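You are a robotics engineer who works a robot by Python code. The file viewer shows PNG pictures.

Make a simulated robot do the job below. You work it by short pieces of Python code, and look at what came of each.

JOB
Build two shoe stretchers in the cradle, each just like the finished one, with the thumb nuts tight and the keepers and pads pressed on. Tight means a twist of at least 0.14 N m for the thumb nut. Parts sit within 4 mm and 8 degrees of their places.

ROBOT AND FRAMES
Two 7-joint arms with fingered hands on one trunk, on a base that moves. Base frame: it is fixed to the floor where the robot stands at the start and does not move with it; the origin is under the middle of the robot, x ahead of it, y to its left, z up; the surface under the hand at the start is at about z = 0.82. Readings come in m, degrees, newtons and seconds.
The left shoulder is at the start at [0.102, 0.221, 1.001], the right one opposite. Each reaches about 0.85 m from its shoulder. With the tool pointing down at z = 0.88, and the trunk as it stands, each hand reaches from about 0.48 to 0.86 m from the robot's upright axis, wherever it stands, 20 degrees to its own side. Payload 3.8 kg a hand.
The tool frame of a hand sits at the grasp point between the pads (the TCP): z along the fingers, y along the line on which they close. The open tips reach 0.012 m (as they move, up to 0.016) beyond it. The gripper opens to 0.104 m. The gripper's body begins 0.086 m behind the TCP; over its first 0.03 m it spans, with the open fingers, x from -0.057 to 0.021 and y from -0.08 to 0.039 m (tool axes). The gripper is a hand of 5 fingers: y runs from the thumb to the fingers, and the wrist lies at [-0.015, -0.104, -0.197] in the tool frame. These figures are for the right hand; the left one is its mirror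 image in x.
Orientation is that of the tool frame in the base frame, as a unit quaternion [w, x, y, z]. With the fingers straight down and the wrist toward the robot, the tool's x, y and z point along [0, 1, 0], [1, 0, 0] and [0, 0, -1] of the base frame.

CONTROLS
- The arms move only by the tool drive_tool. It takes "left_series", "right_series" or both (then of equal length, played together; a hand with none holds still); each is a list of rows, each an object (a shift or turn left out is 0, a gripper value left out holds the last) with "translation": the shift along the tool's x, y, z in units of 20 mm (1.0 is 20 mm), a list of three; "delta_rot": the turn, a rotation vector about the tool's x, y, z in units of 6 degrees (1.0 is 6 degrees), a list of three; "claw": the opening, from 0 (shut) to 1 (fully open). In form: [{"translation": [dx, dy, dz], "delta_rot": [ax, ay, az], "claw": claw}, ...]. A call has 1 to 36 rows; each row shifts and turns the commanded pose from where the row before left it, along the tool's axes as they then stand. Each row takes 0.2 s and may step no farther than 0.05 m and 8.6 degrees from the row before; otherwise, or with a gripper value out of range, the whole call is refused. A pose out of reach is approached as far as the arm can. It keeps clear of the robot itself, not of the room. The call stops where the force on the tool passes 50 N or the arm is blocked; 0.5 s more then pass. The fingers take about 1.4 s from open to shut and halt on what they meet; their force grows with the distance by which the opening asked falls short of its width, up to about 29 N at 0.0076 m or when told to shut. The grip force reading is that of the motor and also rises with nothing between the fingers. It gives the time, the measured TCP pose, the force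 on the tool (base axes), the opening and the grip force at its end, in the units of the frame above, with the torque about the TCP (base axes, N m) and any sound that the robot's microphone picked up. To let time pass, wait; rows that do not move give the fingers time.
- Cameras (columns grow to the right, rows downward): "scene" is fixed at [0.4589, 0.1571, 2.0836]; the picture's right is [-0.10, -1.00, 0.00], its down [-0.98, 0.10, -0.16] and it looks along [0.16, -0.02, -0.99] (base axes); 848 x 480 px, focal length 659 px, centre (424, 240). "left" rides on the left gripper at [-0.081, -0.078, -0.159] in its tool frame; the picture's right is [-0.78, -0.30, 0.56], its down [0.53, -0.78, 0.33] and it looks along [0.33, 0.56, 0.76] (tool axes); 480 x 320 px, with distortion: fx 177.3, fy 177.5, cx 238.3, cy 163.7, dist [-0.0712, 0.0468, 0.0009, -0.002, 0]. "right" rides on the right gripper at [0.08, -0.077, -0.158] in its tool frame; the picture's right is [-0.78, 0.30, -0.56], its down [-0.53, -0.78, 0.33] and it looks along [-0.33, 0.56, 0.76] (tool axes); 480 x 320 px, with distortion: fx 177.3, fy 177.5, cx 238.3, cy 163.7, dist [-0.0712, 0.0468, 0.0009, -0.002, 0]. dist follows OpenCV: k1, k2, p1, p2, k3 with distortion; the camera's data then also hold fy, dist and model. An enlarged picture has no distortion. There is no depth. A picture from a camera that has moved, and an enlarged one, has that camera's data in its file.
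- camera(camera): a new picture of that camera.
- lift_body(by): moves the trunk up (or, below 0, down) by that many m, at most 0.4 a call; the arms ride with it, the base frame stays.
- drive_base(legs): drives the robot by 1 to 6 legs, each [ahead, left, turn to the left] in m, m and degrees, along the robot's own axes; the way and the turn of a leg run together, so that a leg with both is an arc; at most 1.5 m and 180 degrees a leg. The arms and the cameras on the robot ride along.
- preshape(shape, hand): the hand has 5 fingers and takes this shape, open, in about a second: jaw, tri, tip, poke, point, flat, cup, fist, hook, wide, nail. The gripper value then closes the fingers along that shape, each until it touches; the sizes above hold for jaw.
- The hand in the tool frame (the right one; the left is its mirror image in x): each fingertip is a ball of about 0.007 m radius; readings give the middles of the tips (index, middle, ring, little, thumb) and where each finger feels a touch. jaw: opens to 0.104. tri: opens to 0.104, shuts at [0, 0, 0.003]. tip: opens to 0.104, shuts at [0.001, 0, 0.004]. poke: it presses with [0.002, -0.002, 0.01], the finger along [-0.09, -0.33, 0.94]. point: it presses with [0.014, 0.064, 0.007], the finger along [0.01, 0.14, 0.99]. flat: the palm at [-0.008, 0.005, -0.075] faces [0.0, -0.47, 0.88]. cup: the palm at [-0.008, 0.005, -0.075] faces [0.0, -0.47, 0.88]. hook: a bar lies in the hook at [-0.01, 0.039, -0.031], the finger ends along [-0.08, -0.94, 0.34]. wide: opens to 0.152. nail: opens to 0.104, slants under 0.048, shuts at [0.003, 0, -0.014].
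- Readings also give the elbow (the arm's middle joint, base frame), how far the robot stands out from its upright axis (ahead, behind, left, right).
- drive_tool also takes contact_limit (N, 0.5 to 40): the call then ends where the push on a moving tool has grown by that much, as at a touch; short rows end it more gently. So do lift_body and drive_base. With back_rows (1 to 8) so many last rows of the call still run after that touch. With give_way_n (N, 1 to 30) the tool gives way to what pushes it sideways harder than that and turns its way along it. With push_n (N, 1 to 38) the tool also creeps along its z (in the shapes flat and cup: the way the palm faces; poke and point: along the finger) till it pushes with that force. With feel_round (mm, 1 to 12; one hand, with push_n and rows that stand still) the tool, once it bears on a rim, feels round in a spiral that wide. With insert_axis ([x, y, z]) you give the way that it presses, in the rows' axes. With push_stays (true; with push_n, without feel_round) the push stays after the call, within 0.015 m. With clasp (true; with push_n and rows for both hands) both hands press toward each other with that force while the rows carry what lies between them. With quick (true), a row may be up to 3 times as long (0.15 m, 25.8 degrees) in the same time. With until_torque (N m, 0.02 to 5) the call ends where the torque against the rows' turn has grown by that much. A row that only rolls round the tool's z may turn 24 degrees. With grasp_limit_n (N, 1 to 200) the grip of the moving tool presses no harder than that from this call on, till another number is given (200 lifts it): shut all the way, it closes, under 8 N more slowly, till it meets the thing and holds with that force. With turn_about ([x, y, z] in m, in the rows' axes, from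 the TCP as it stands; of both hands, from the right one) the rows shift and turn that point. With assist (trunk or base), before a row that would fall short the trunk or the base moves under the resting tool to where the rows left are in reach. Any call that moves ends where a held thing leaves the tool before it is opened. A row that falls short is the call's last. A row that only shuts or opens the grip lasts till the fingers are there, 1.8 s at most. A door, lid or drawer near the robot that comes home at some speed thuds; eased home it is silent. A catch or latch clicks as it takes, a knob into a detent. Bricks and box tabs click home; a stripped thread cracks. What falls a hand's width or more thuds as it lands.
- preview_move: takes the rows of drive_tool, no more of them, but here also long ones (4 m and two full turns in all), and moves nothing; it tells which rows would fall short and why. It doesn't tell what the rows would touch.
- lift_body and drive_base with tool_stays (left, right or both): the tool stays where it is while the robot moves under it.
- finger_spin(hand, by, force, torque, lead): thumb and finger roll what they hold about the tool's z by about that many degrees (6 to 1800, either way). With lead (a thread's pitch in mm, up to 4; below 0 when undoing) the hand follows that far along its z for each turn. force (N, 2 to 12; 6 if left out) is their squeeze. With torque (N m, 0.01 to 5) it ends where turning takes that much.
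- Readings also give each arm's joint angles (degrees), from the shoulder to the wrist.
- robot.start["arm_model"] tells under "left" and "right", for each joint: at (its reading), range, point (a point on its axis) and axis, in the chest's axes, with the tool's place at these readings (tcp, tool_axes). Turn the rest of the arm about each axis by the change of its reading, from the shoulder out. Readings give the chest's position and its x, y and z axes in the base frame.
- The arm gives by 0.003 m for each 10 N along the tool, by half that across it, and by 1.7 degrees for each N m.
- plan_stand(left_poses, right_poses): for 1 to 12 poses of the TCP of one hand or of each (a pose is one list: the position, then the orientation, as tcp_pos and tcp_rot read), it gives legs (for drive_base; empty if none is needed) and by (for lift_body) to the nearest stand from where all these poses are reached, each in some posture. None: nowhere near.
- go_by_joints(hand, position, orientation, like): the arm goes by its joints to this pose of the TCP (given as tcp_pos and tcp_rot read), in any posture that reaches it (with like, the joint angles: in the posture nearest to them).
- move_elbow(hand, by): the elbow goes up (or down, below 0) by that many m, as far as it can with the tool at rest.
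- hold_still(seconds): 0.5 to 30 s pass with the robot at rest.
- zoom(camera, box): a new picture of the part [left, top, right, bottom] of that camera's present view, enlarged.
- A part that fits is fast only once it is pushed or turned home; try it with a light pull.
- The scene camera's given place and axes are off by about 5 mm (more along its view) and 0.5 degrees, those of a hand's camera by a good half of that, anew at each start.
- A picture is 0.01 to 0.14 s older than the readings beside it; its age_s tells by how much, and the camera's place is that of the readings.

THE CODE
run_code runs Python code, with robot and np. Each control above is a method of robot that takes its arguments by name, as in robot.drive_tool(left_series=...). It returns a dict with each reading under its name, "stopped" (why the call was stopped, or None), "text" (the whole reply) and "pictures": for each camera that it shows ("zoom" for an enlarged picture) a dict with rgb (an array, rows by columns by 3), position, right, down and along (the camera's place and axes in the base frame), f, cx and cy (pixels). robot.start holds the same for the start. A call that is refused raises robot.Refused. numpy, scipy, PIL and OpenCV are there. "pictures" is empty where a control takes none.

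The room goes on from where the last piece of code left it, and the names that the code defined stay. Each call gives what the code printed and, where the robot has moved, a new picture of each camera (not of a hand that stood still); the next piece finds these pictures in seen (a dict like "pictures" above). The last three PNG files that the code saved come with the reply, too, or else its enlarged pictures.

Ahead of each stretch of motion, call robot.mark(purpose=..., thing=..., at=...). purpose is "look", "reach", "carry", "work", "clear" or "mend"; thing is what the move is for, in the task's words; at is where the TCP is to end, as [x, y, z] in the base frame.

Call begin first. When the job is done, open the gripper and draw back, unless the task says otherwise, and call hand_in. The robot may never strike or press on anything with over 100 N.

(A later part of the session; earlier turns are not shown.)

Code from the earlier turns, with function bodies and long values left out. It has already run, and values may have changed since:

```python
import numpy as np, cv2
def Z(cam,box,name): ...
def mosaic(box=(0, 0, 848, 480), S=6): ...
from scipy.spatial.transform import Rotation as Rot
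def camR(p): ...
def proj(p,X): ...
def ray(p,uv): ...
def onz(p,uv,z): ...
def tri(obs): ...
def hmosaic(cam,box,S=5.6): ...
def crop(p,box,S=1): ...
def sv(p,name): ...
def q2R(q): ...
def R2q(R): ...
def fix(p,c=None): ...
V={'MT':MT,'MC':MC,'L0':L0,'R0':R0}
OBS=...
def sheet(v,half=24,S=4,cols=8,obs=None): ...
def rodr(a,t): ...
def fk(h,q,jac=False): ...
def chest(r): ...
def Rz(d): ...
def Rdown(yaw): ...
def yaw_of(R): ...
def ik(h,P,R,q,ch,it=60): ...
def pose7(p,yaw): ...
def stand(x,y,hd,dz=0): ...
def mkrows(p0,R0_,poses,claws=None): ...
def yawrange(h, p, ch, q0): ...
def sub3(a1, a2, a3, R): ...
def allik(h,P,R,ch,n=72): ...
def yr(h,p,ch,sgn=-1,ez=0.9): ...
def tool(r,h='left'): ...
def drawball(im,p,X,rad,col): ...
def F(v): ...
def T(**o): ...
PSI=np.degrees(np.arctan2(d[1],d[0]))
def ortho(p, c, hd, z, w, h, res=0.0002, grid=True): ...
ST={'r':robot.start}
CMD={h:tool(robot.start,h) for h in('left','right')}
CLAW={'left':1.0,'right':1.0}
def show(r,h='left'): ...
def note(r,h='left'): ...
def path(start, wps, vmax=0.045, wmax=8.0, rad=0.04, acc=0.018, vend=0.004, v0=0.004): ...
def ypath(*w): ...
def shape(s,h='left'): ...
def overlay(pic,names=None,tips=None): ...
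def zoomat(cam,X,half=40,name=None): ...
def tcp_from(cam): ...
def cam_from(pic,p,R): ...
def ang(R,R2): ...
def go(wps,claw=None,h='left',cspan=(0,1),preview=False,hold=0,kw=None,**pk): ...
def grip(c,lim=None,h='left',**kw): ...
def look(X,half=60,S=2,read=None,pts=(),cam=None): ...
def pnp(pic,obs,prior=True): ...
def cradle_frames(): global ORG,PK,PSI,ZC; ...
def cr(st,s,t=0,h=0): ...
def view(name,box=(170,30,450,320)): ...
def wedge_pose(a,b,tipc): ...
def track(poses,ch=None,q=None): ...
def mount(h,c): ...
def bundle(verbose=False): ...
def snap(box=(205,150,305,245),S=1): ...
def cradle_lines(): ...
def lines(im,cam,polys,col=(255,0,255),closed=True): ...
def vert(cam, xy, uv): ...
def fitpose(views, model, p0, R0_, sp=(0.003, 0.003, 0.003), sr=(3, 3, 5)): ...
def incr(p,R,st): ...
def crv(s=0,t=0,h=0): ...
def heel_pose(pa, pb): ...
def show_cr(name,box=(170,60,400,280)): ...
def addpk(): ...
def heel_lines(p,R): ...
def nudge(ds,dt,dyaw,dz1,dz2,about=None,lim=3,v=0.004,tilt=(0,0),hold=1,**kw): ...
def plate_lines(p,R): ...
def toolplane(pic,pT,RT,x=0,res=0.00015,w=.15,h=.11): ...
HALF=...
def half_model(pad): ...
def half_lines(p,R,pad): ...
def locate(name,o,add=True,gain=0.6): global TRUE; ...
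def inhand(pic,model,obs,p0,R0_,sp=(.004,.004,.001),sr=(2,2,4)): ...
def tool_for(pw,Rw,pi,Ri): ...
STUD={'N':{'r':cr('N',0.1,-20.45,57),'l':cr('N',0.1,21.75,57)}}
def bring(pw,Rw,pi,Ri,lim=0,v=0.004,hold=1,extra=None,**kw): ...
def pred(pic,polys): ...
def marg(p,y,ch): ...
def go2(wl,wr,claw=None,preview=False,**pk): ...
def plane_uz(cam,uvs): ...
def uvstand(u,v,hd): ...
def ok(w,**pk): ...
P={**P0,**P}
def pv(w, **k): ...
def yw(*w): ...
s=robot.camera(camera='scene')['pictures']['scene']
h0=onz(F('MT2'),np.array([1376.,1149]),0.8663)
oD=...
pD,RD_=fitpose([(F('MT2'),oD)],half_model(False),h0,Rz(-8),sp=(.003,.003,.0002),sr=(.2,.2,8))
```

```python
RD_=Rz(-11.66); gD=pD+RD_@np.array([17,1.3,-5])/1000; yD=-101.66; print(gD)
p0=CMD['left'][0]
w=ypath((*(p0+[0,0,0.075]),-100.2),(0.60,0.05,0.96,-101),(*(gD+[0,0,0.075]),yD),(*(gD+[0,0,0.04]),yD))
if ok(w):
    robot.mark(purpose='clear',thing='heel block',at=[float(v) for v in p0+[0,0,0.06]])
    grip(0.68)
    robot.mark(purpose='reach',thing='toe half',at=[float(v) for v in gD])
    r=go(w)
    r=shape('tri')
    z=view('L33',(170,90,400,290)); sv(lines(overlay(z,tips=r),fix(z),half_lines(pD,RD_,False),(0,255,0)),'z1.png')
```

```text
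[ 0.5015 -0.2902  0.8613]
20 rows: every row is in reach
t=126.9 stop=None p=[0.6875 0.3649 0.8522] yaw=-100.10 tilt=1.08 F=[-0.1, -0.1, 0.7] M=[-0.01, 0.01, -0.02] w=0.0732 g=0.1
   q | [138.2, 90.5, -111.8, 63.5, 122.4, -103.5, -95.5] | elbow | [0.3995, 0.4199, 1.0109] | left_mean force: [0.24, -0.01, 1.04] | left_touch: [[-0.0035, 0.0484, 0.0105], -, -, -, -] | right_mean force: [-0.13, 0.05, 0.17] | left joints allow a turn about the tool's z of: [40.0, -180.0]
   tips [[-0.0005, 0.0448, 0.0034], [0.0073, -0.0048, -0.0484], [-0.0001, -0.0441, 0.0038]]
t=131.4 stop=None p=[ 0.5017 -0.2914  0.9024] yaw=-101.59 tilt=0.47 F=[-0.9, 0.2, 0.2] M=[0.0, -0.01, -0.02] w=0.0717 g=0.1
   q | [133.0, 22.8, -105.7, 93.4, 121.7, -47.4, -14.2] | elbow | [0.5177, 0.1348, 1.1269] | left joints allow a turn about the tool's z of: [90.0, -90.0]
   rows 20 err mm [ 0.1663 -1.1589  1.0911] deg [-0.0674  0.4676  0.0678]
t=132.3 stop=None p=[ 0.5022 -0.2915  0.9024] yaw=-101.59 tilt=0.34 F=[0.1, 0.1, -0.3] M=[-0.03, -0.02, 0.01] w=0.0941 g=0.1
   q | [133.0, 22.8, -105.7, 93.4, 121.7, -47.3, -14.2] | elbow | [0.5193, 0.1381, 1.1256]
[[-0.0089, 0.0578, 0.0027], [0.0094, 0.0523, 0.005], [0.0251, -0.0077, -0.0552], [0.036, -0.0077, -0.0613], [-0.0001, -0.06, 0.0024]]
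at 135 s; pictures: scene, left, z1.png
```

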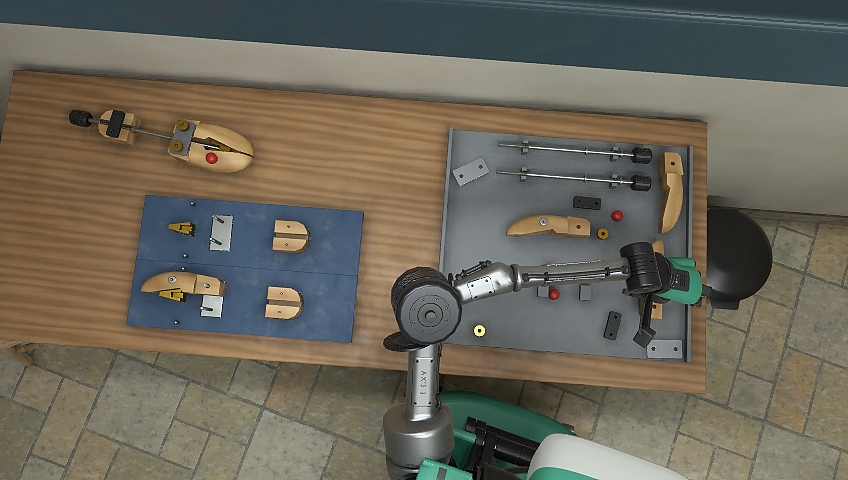

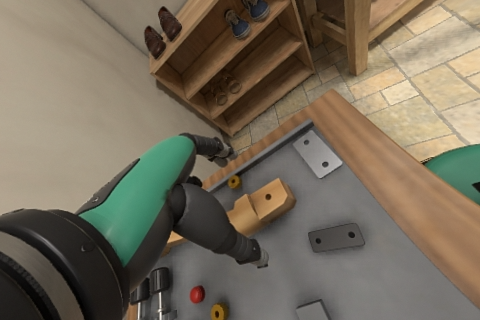

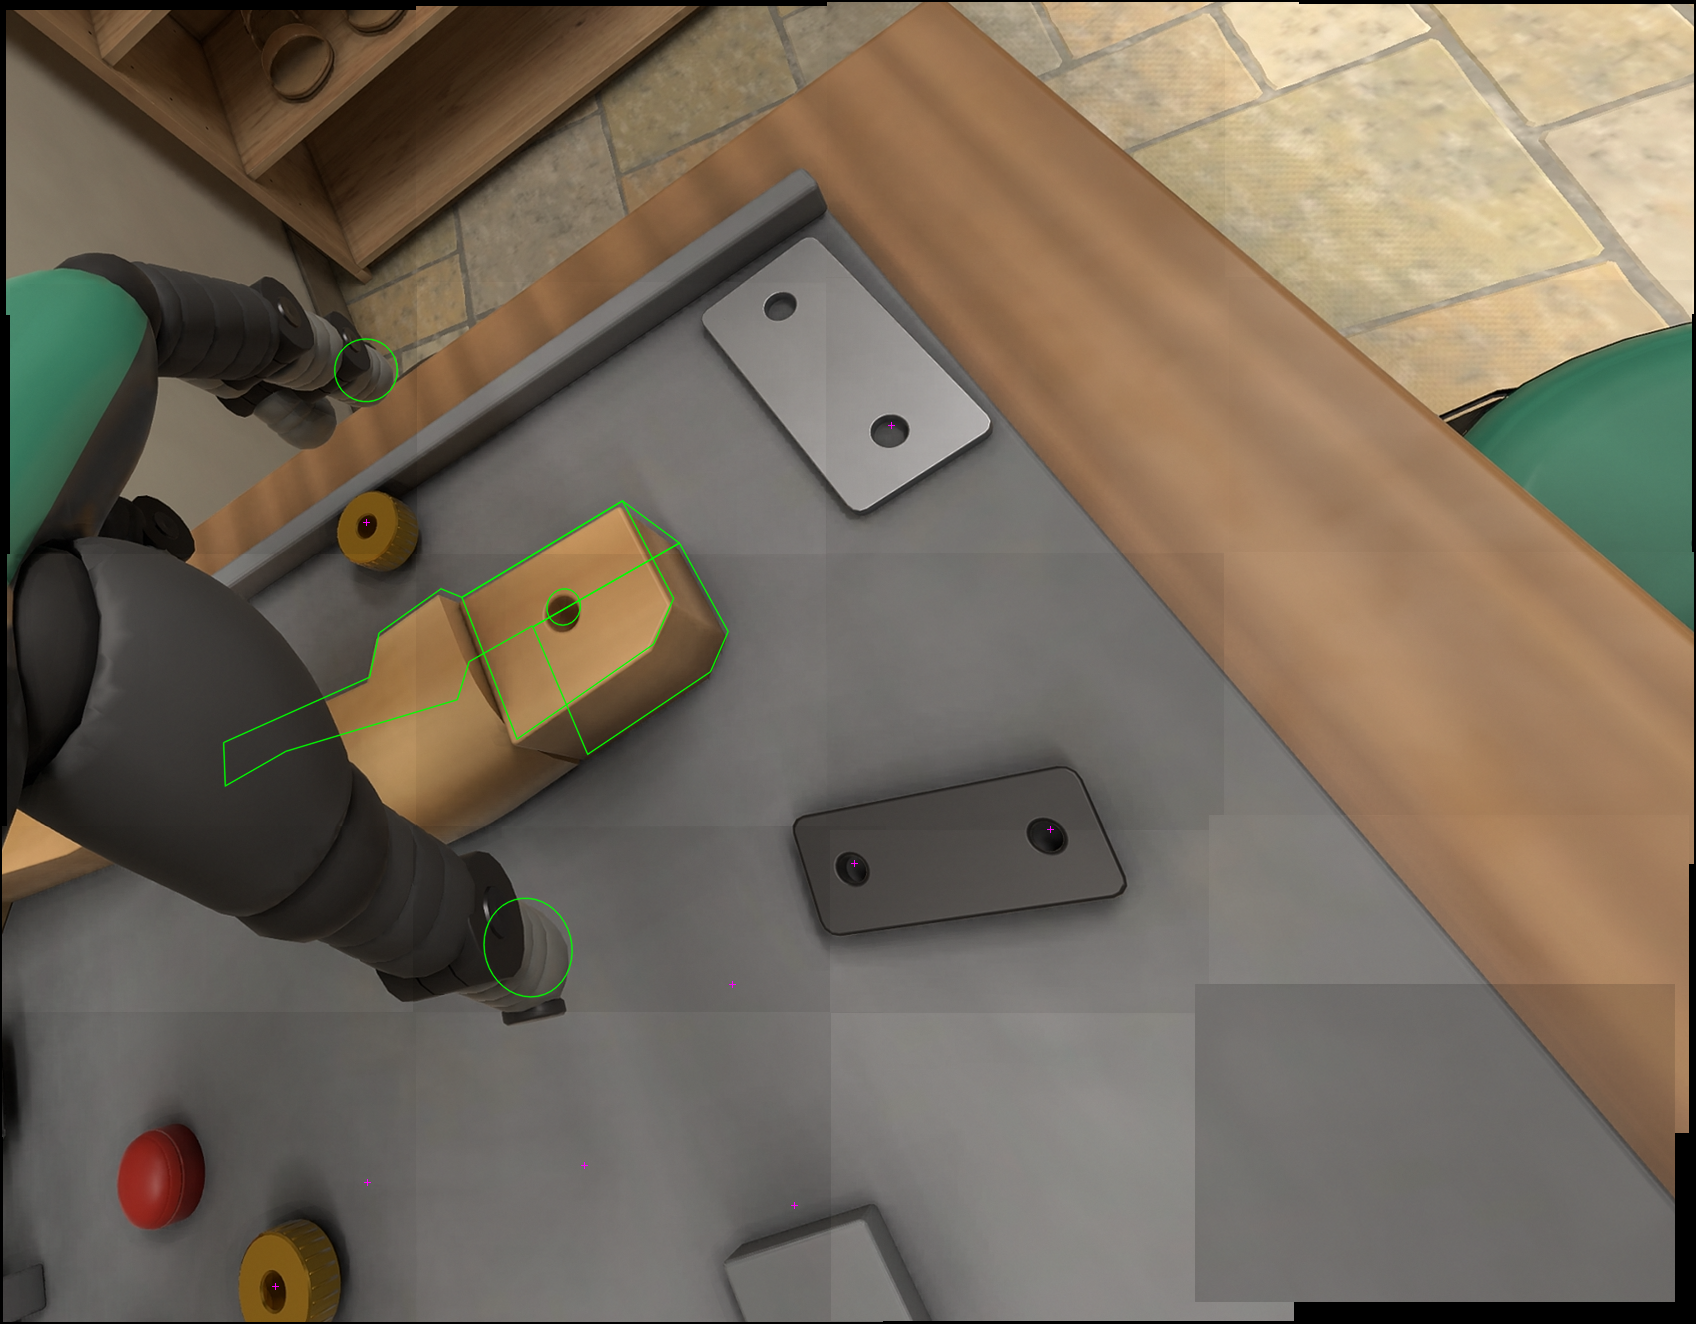

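```python
P['Dhole']=pD.copy()
c=locate('L33',{'n4':(367,527),'s2a':(889,431),'k2a':(852,869),'k2b':(1047,836),'n3':(273,1291),'Dhole':(562,613)},gain=0.7)
X,e=tri([(c,np.array([780.,306])),(F('MT2'),np.array([1504.,1404]))]); print('s2b',X,e); P['s2b']=onz(c,np.array([780.,306]),0.832); print(P['s2b'],np.linalg.norm(P['s2b']-P['s2a']))
print('pad2',tri([(c,np.array([152.,1178])),(F('MT2'),np.array([1155.,603]))]))
r=go([(gD,Rdown(yD))],claw=0.5,cspan=(0,0.7),vmax=0.012,acc=0.004,hold=2)
z=view('L34',(190,130,330,270)); sv(lines(overlay(z,tips=r),fix(z),half_lines(pD,RD_,False),(0,255,0)),'z1.png')
```

```text
pnp res [-1.1, -0.3, 0.2, 0.7, 0.3, 0.2, -0.0, -0.1, 0.5, -0.0, -0.3, -0.6] d [ 0.3437 -1.0312 -0.4002] [ 0.0484 -0.0125 -0.0363]
  vision tcp [ 0.5026 -0.2901  0.9032] yaw -101.57 minus cmd [1.0509 0.1756 1.9033] [-0.1201  0.2185  0.0938] minus reading [0.3846 1.4345 0.8122]
s2b [ 0.4026 -0.3265  0.8332] [1.3035821393736483e-05, 1.303582139367227e-05]
[ 0.4024 -0.3272  0.832 ] 0.04220230271425306
pad2 (array([ 0.6663, -0.2572,  0.8368]), [0.0005580067984258076, 0.0005580067984256553])
t=138.5 stop=None p=[ 0.5021 -0.2917  0.8607] yaw=-101.59 tilt=0.34 F=[-0.3, -0.3, 0.6] M=[-0.02, 0.01, -0.01] w=0.0505 g=0.0
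   q | [130.7, 22.4, -109.0, 95.1, 119.2, -42.5, -13.9] | elbow | [0.5231, 0.133, 1.1128] | left_mean force: [0.16, 0.11, -0.26] | right_mean force: [0.29, -0.18, 0.32] | left joints allow a turn about the tool's z of: [100.0, -80.0]
   rows 7 err mm [ 0.5663 -1.4589 -0.6089] deg [0.0349 0.342  0.0678]
at 138 s; pictures: scene, left, z1.png
```

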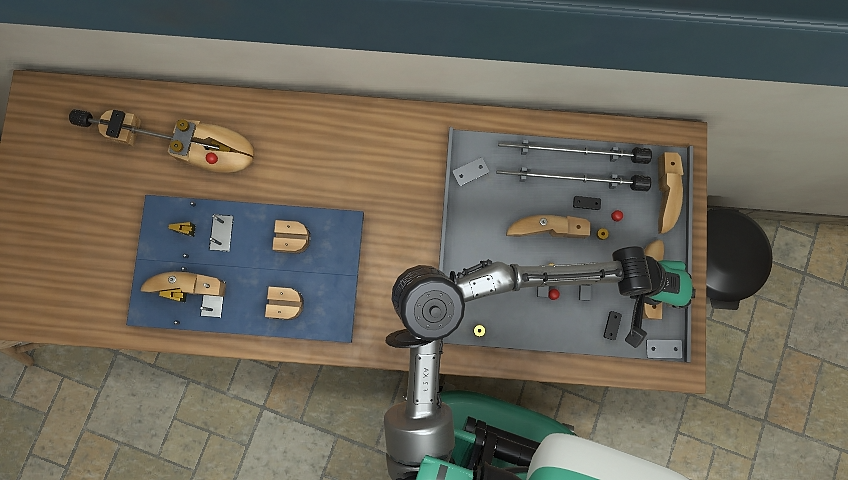

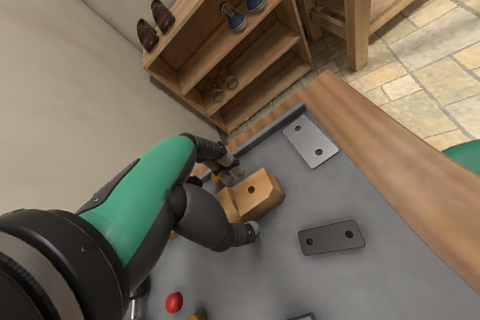

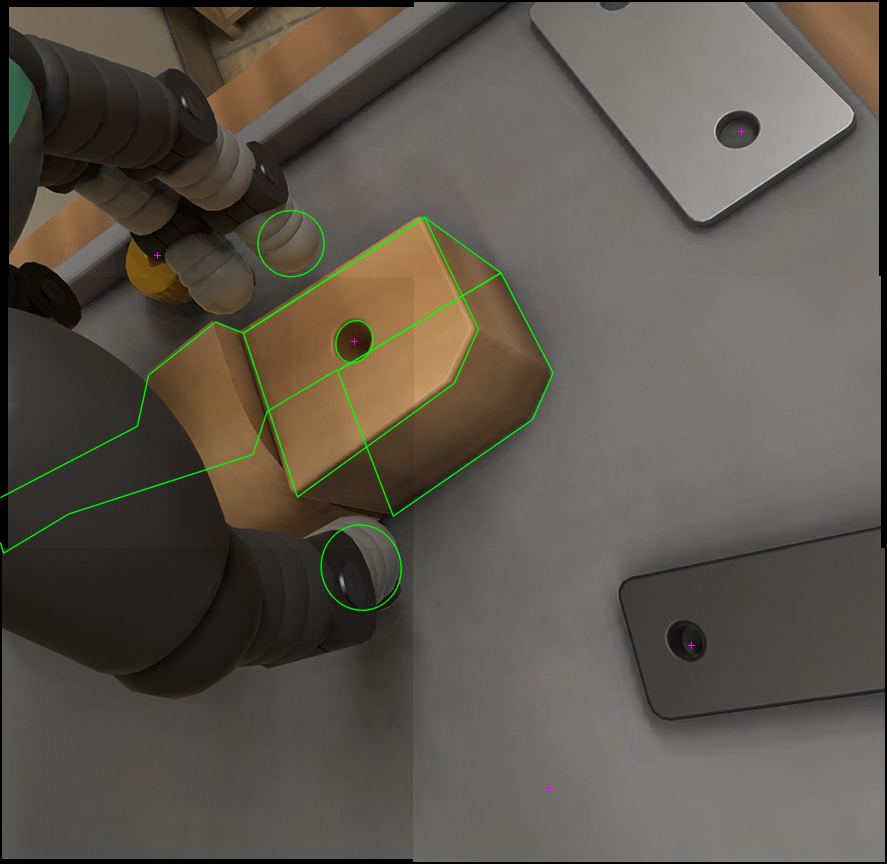

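```python
r=grip(0.0,20)
z=view('L35',(190,130,330,270)); sv(lines(overlay(z,tips=r),fix(z),half_lines(pD,RD_,False),(0,255,0)),'z1.png')
```

```text
t=139.8 stop=None p=[ 0.5022 -0.2915  0.8609] yaw=-101.59 tilt=0.34 F=[0.7, 0.9, 0.6] M=[0.01, 0.01, 0.03] w=0.028 g=20.5
   q | [130.7, 22.4, -109.0, 95.1, 119.2, -42.5, -13.9] | elbow | [0.5231, 0.133, 1.1128] | left_mean force: [0.07, 0.2, -0.04] | left_touch: [[-0.0094, 0.0145, 0.0035], [0.0087, 0.0145, 0.0039], -, -, [0.0002, -0.0203, 0.0032]] | right_mean force: [0.11, -0.12, -0.13] | left joints allow a turn about the tool's z of: [100.0, -80.0]
   tips [[-0.0081, 0.019, 0.0041], [0.0092, 0.0203, 0.0032], [0.0001, -0.0251, 0.0026]]
at 140 s; pictures: scene, left, z1.png
```

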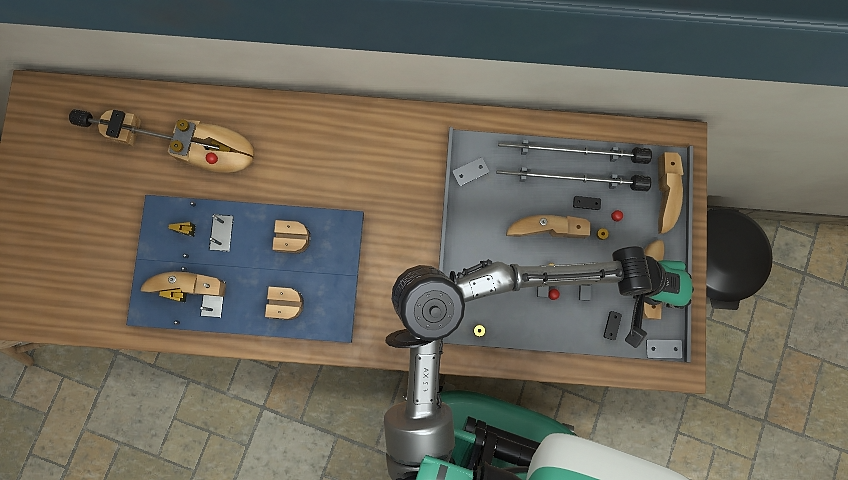

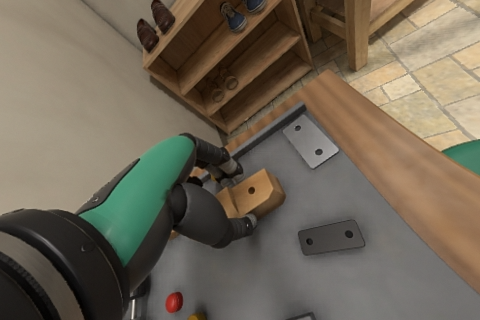

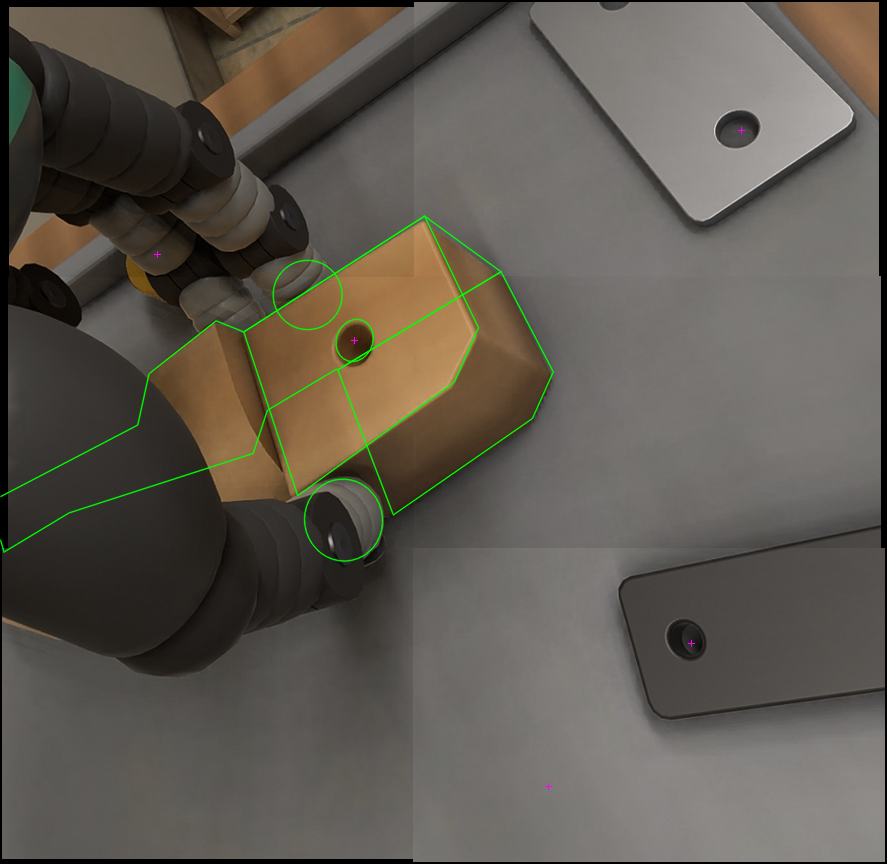

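```python
piD=CMD['left'][1].T@(pD-CMD['left'][0]); RiD=CMD['left'][1].T@RD_
hv=STUD['F']['l']+[0,0,0.0373+0.008]
tp,tR=tool_for(hv,Rz(PSI),piD,RiD); print(tp,yaw_of(tR))
p0=CMD['left'][0]
w=[(p0+[0,0,0.07],Rdown(yD)),(np.array([0.62,0.10,0.96]),Rdown(-55)),(tp+[-0.005,-0.03,0.018],tR),(tp,tR)]
if ok(w,vmax=0.04,acc=0.012):
    robot.mark(purpose='carry',thing='toe half',at=[float(v) for v in tp-[0,0,0.065]])
    r=go(w,vmax=0.04,acc=0.012,hold=2)
    z=view('L36',(170,110,380,290)); sv(pred(z,half_lines(hv,Rz(PSI),False)),'z1.png')
    V['S36']=zoomat('scene',cr('F',30,0,50),70); sv(pred(V['S36'],half_lines(hv,Rz(PSI),False)),'z2.png')
```

```text
[0.696  0.5231 0.9368] -10.653398912241958
26 rows: every row is in reach
t=145.8 stop=None p=[0.6974 0.5227 0.9367] yaw=-10.71 tilt=0.00 F=[0.2, 0.5, -0.4] M=[-0.04, 0.03, 0.03] w=0.0242 g=19.9
   q | [146.8, 106.9, -88.9, 71.8, 81.3, -88.0, -23.7] | elbow | [0.3323, 0.4448, 0.9747] | left_mean force: [0.05, 0.13, -1.37] | left_touch: [[-0.0094, 0.0155, 0.004], [0.0097, 0.0155, 0.0039], -, -, [-0.0008, -0.0194, 0.0035]] | right_mean force: [0.2, -0.1, -0.19] | left joints allow a turn about the tool's z of: [40.0, -100.0]
   rows 28 err mm [ 1.401  -0.4171 -0.1302] deg [ 0.     -0.     -0.0583]
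at 146 s; pictures: scene, left, z1.png, z2.png
```

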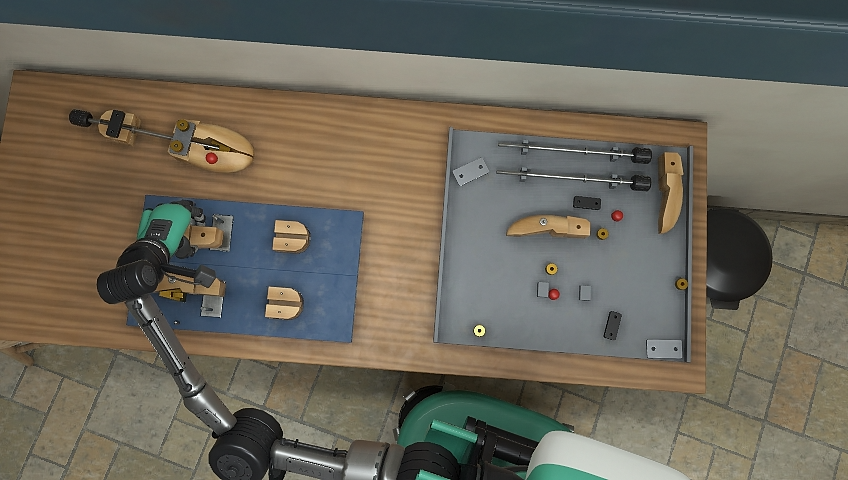

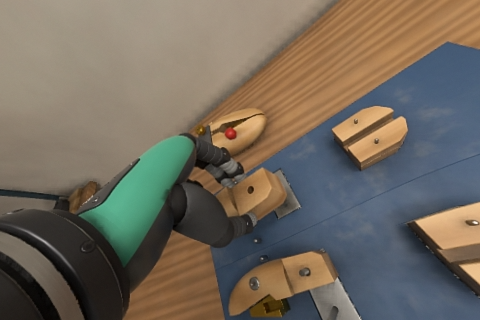

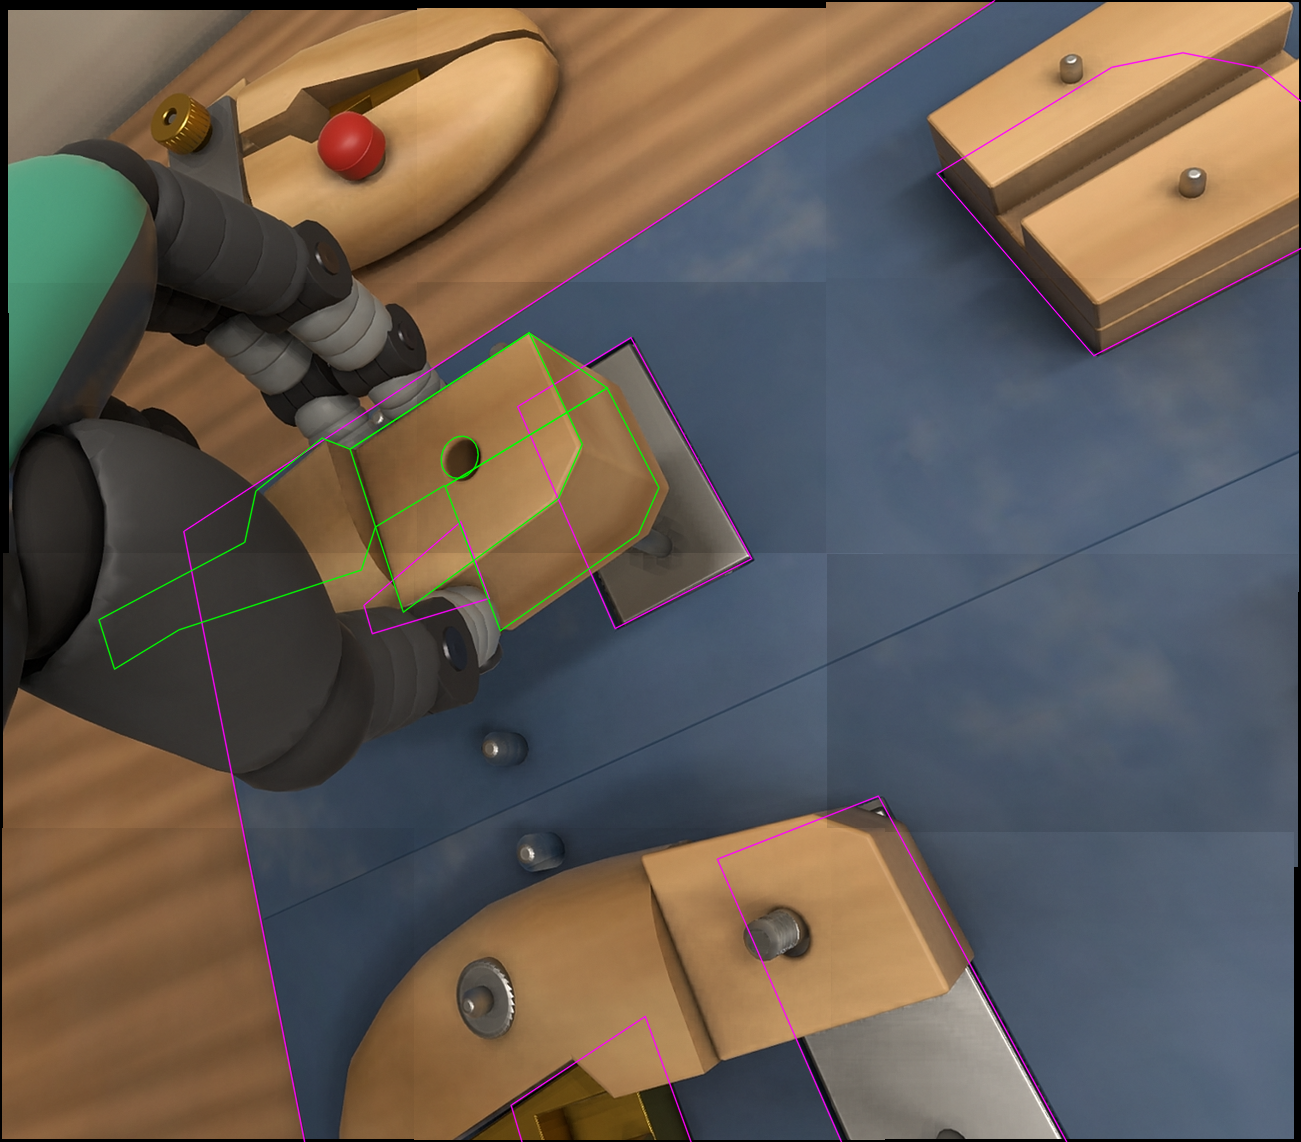

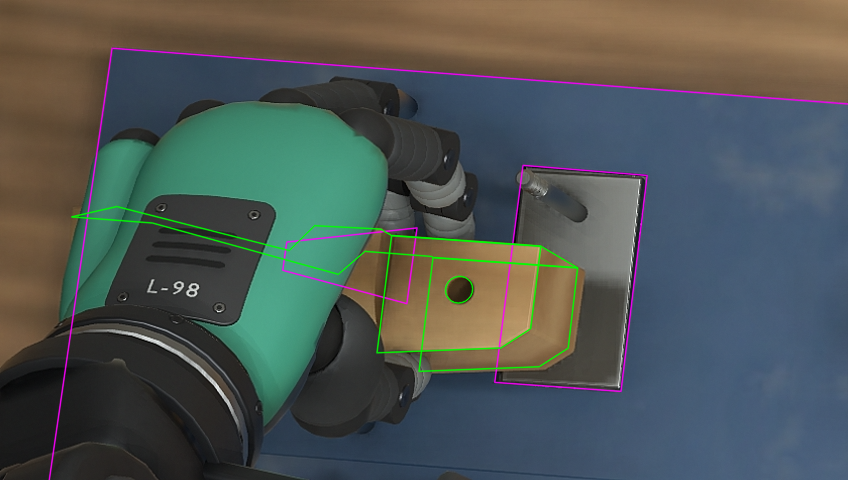

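```python
sv(crop(V['L36'],(300,300,800,680),3),'z1.png'); sv(crop(V['S36'],(360,150,680,410),4),'z2.png'); sv(crop(V['L36'],(450,100,1200,900),1.6),'z3.png')
```

```text
at 146 s; pictures: z1.png, z2.png, z3.png
```

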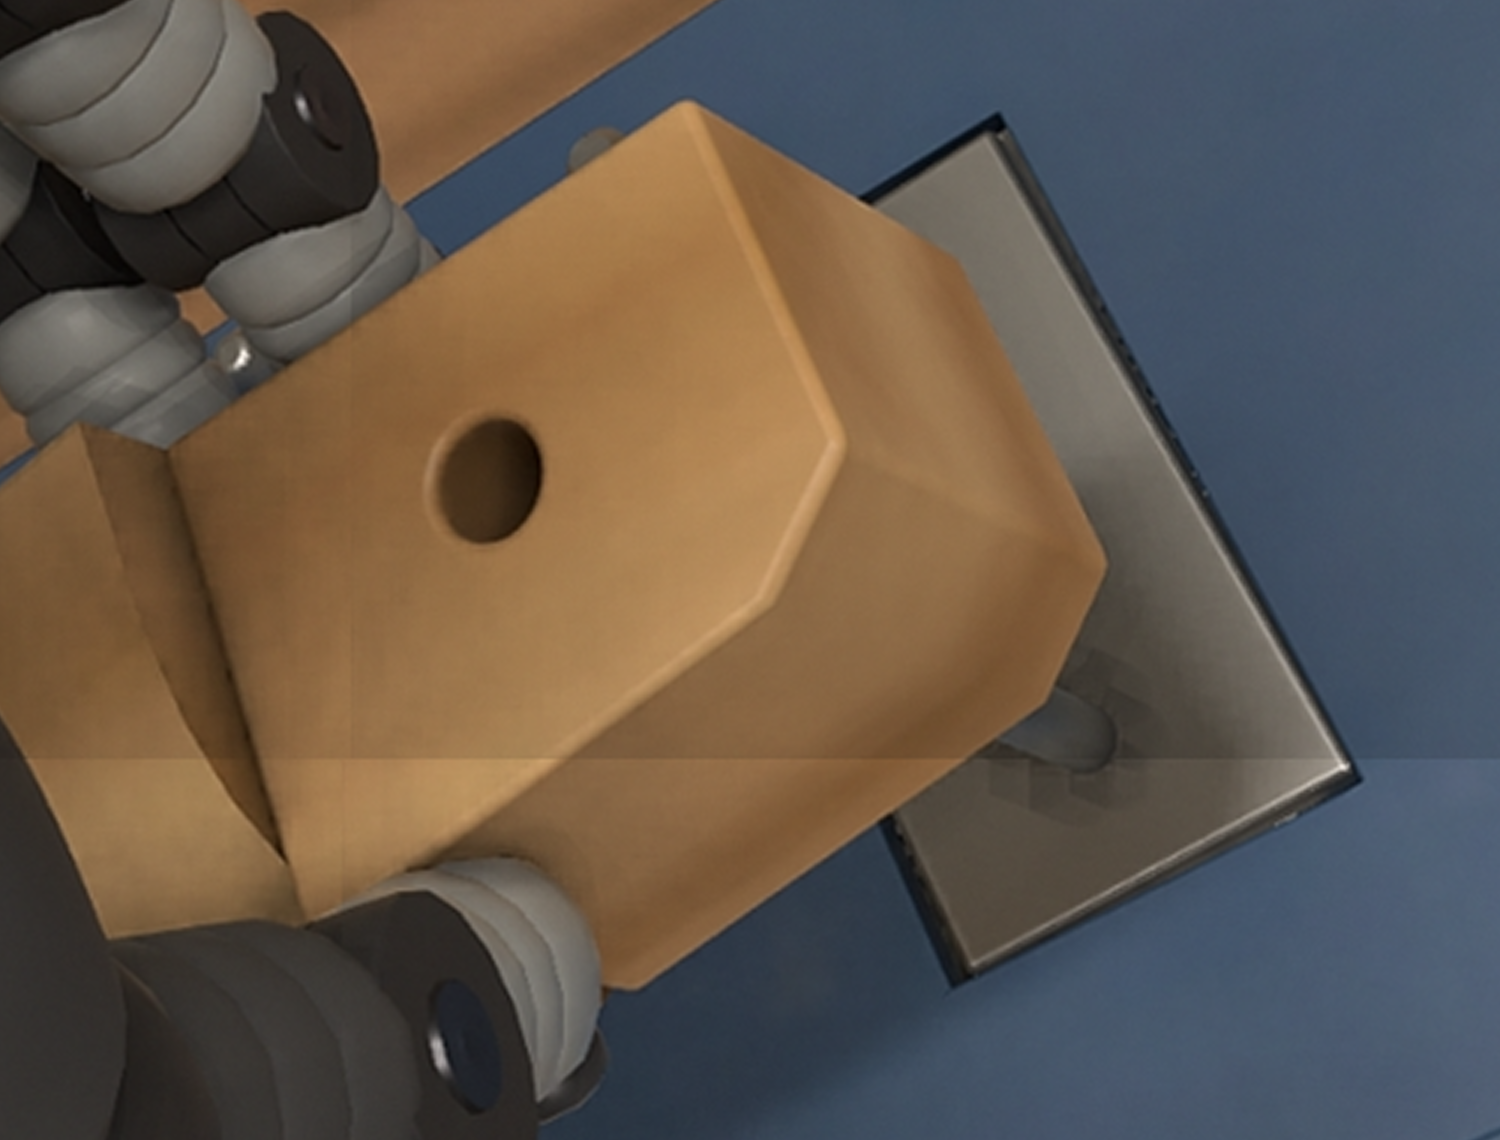

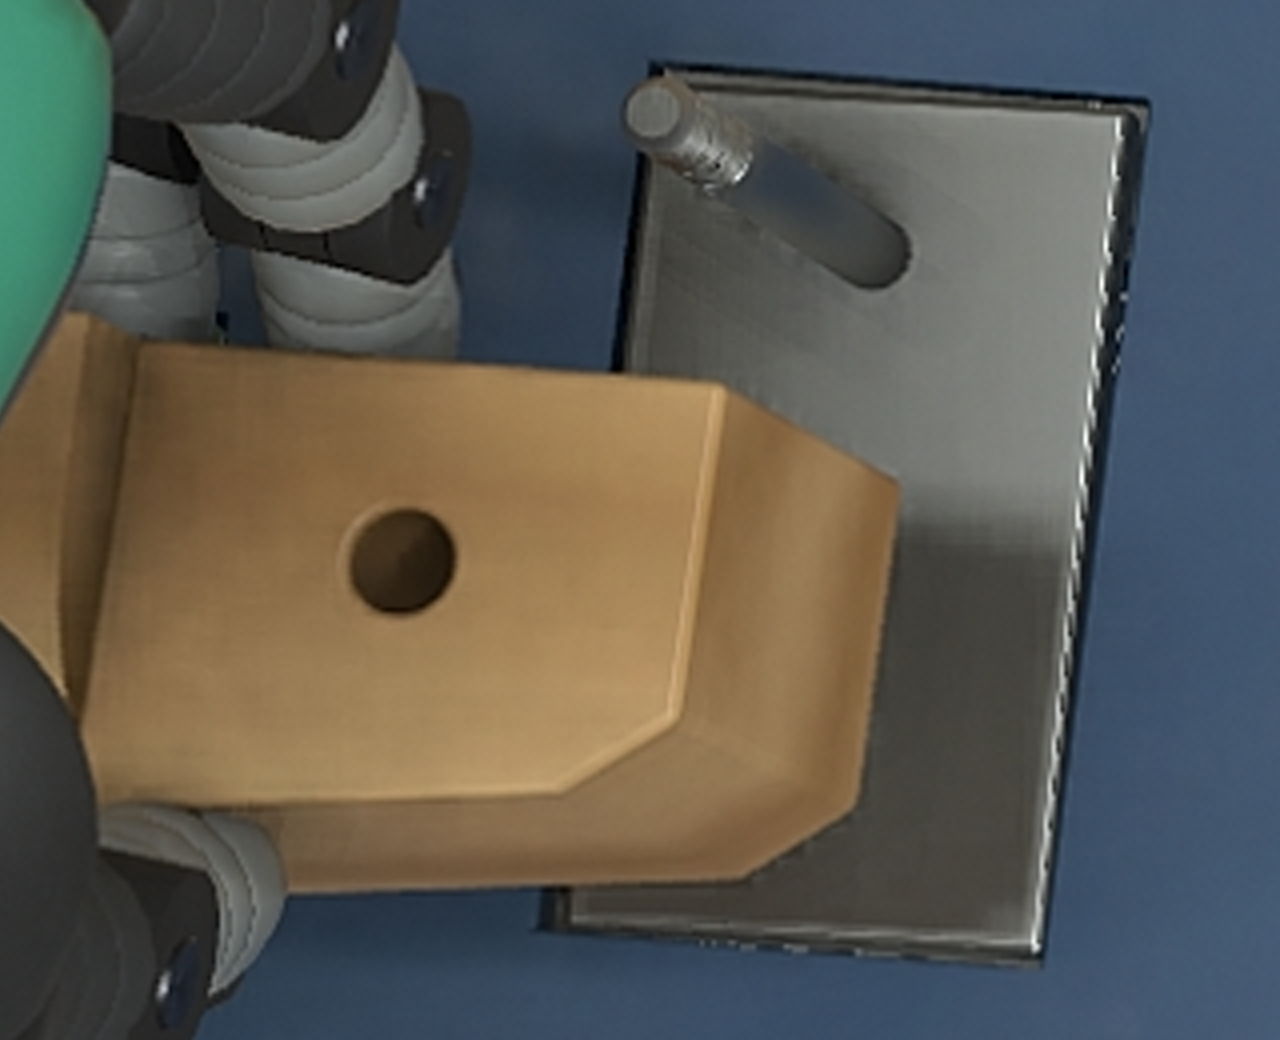

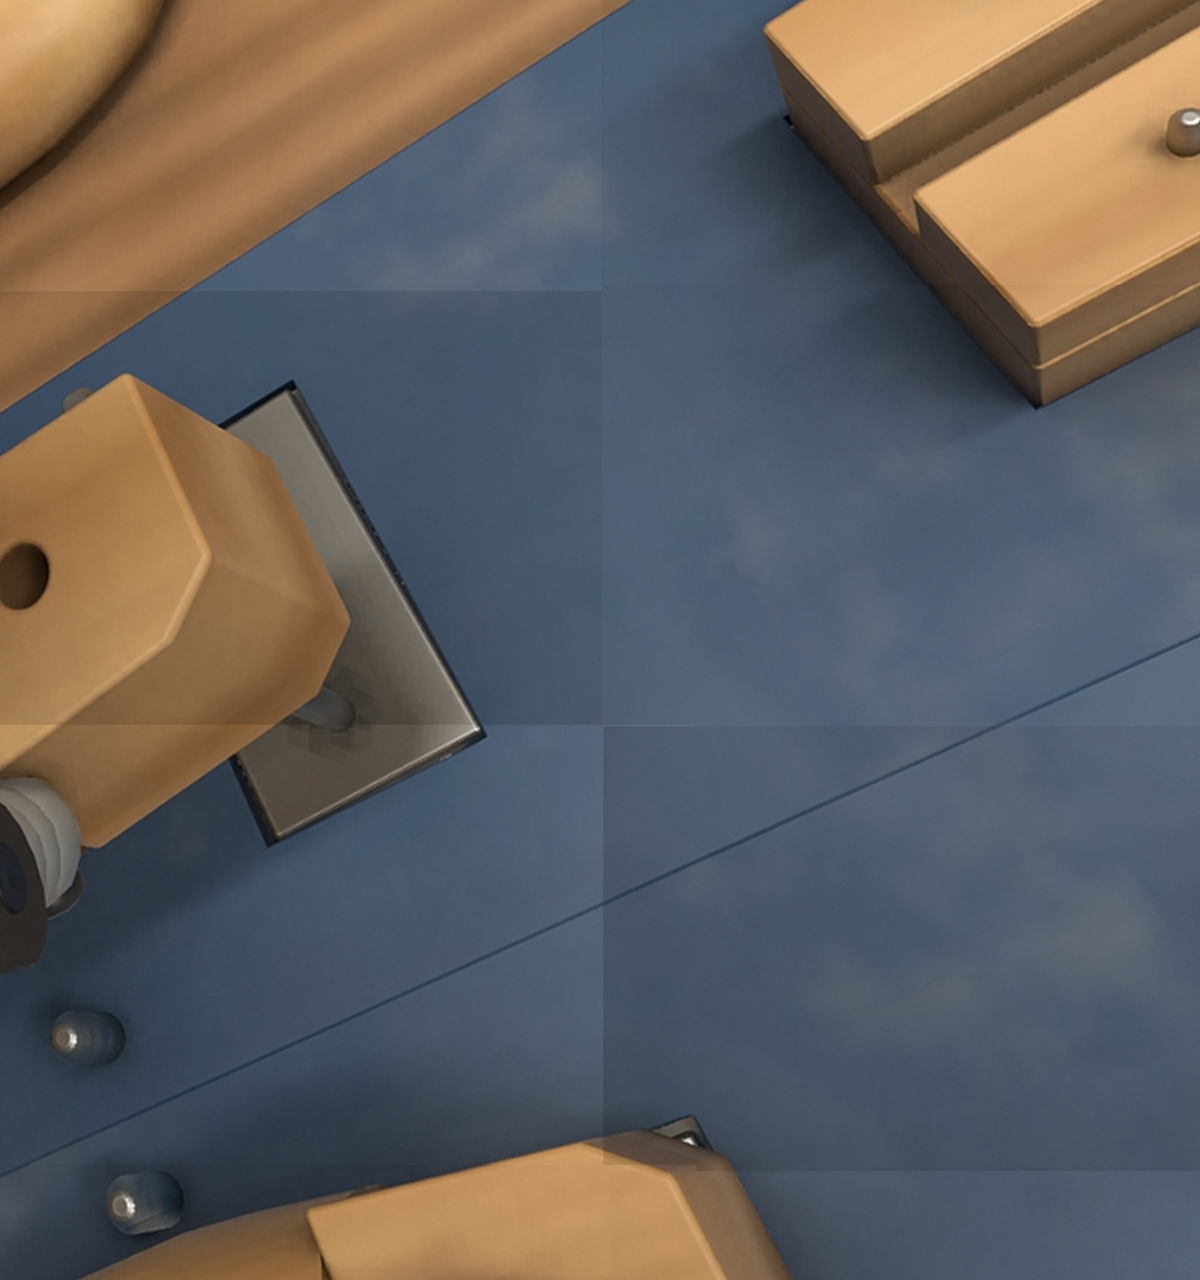

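```python
def uc(o,x0,y0,S): return {k:(x0+v[0]/S,y0+v[1]/S) for k,v in o.items()}
o={**uc({'Fp1':(1000,112),'Fp2':(1364,780),'Fp3':(950,990)},300,300,3),**uc({'Fh0':(782,120),'Fh7':(1037,409),'post1':(65,1038),'post2':(123,1206),'pkN2':(693,1115)},450,100,1.6)}
c=locate('L36',o,gain=0.7)
HALF['c2b']=(-13.9,-15.9,-37.3); HALF['ofb']=(21.4,-20,-37.3)
oL=uc({'hole':(486,479),'rit':(690,100),'c1':(843,442),'c2':(770,603),'ift':(168,452),'neck':(80,424),'rib':(961,264),'c1b':(1107,560),'c2b':(1043,705),'ofb':(638,990)},300,300,3)
oS=uc({'hole':(402,560),'rit':(724,385),'c1':(681,716),'c2':(562,793),'ift':(140,343),'rib':(900,487),'c1b':(856,806),'c2b':(748,875)},360,150,4)
cS=fix(V['S36'])
print('stud r in scene',proj(cS,STUD['F']['r']),uc({0:(652,111)},360,150,4))
ph,Rh=fitpose([(c,oL),(cS,oS)],half_model(False),hv,Rz(PSI))
print(incr(ph,Rh,'F'),'bottom',incr(ph+Rh@[0,0,-.0373],Rh,'F')[0],'stud',incr(STUD['F']['l'],Rh,'F')[0])
pi,Ri=TRUE[1].T@(ph-TRUE[0]),TRUE[1].T@Rh; print(pi*1000)
```

```text
pnp res [-0.1, 0.9, -1.0, 0.4, 0.9, -0.5, 1.5, -1.4, -1.3, -0.4, 0.5, 0.1, -0.0, -0.7, -0.3, 1.4] d [-0.2971 -1.3407  0.5856] [ 0.0921  0.036  -0.0227]
  vision tcp [0.6966 0.5234 0.9368] yaw -10.70 minus cmd [ 0.59    0.2374 -0.0134] [ 0.0681 -0.0485 -0.0421] minus reading [-0.811   0.6545  0.1168]
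stud r in scene [522.4337 177.7712] {0: (523.0, 177.75)}
fit res [-0.1, -0.6, 0.6, 0.2, 0.5, -1.0, 1.0, 0.1, 1.5, -0.0, 1.1, -0.8, -1.7, -1.9, 0.9, 0.6, 1.4, -0.6, 0.3, 0.5, -1.6, -0.3, -0.7, 0.6, -2.0, 0.1, -1.9, -0.1, -0.5, -0.2, -1.3, -0.8, -1.1, -0.4, -3.1, 0.7]
  shift [ 0.0287  0.0928 -0.191 ] turn [-3.155   1.5297 -0.9082] sd [0.16 0.12 0.34] [0.22 0.22 0.18]
(array([ -0.1 ,  20.99, 102.11]), array([ 0.92,  3.38, -0.91])) bottom [-2.29 21.61 64.88] stud [-0.19 21.   57.  ]
[-17.2389   0.7906  -4.8447]
at 146 s; pictures: none, as the robot has not moved
```

```python
Rw=Rz(PSI+0.4); sF=STUD['F']['l']
r=bring(sF+[0,0,0.0373+0.003],Rw,pi,Ri,lim=3,v=0.003,extra=np.array([0,0,-0.012]),hold=1)
z=view('L37',(190,110,380,270)); ph2=sF+[0,0,0.0373-0.009]; sv(pred(z,half_lines(ph2,Rw,False)),'z1.png')
V['S37']=zoomat('scene',cr('F',30,0,50),70); sv(pred(V['S37'],half_lines(ph2,Rw,False)),'z2.png')
```

```text
t=147.4 stop=None p=[0.6968 0.5226 0.9207] yaw=-9.44 tilt=3.49 F=[0.3, 0.0, -0.7] M=[-0.04, -0.02, 0.0] w=0.0243 g=20.0
   q | [145.5, 110.5, -90.6, 77.8, 79.4, -83.6, -21.8] | elbow | [0.3168, 0.4465, 0.9646] | left_touch: [[-0.0093, 0.0144, 0.004], [0.01, 0.0148, 0.004], -, -, [0.0, -0.019, 0.0031]] | left joints allow a turn about the tool's z of: [50.0, -110.0]
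   rows 7 err mm [ 0.5189 -0.9521 -0.3196] deg [-0.0192  0.2077 -0.0265]
at 147 s; pictures: scene, left, z1.png, z2.png
```

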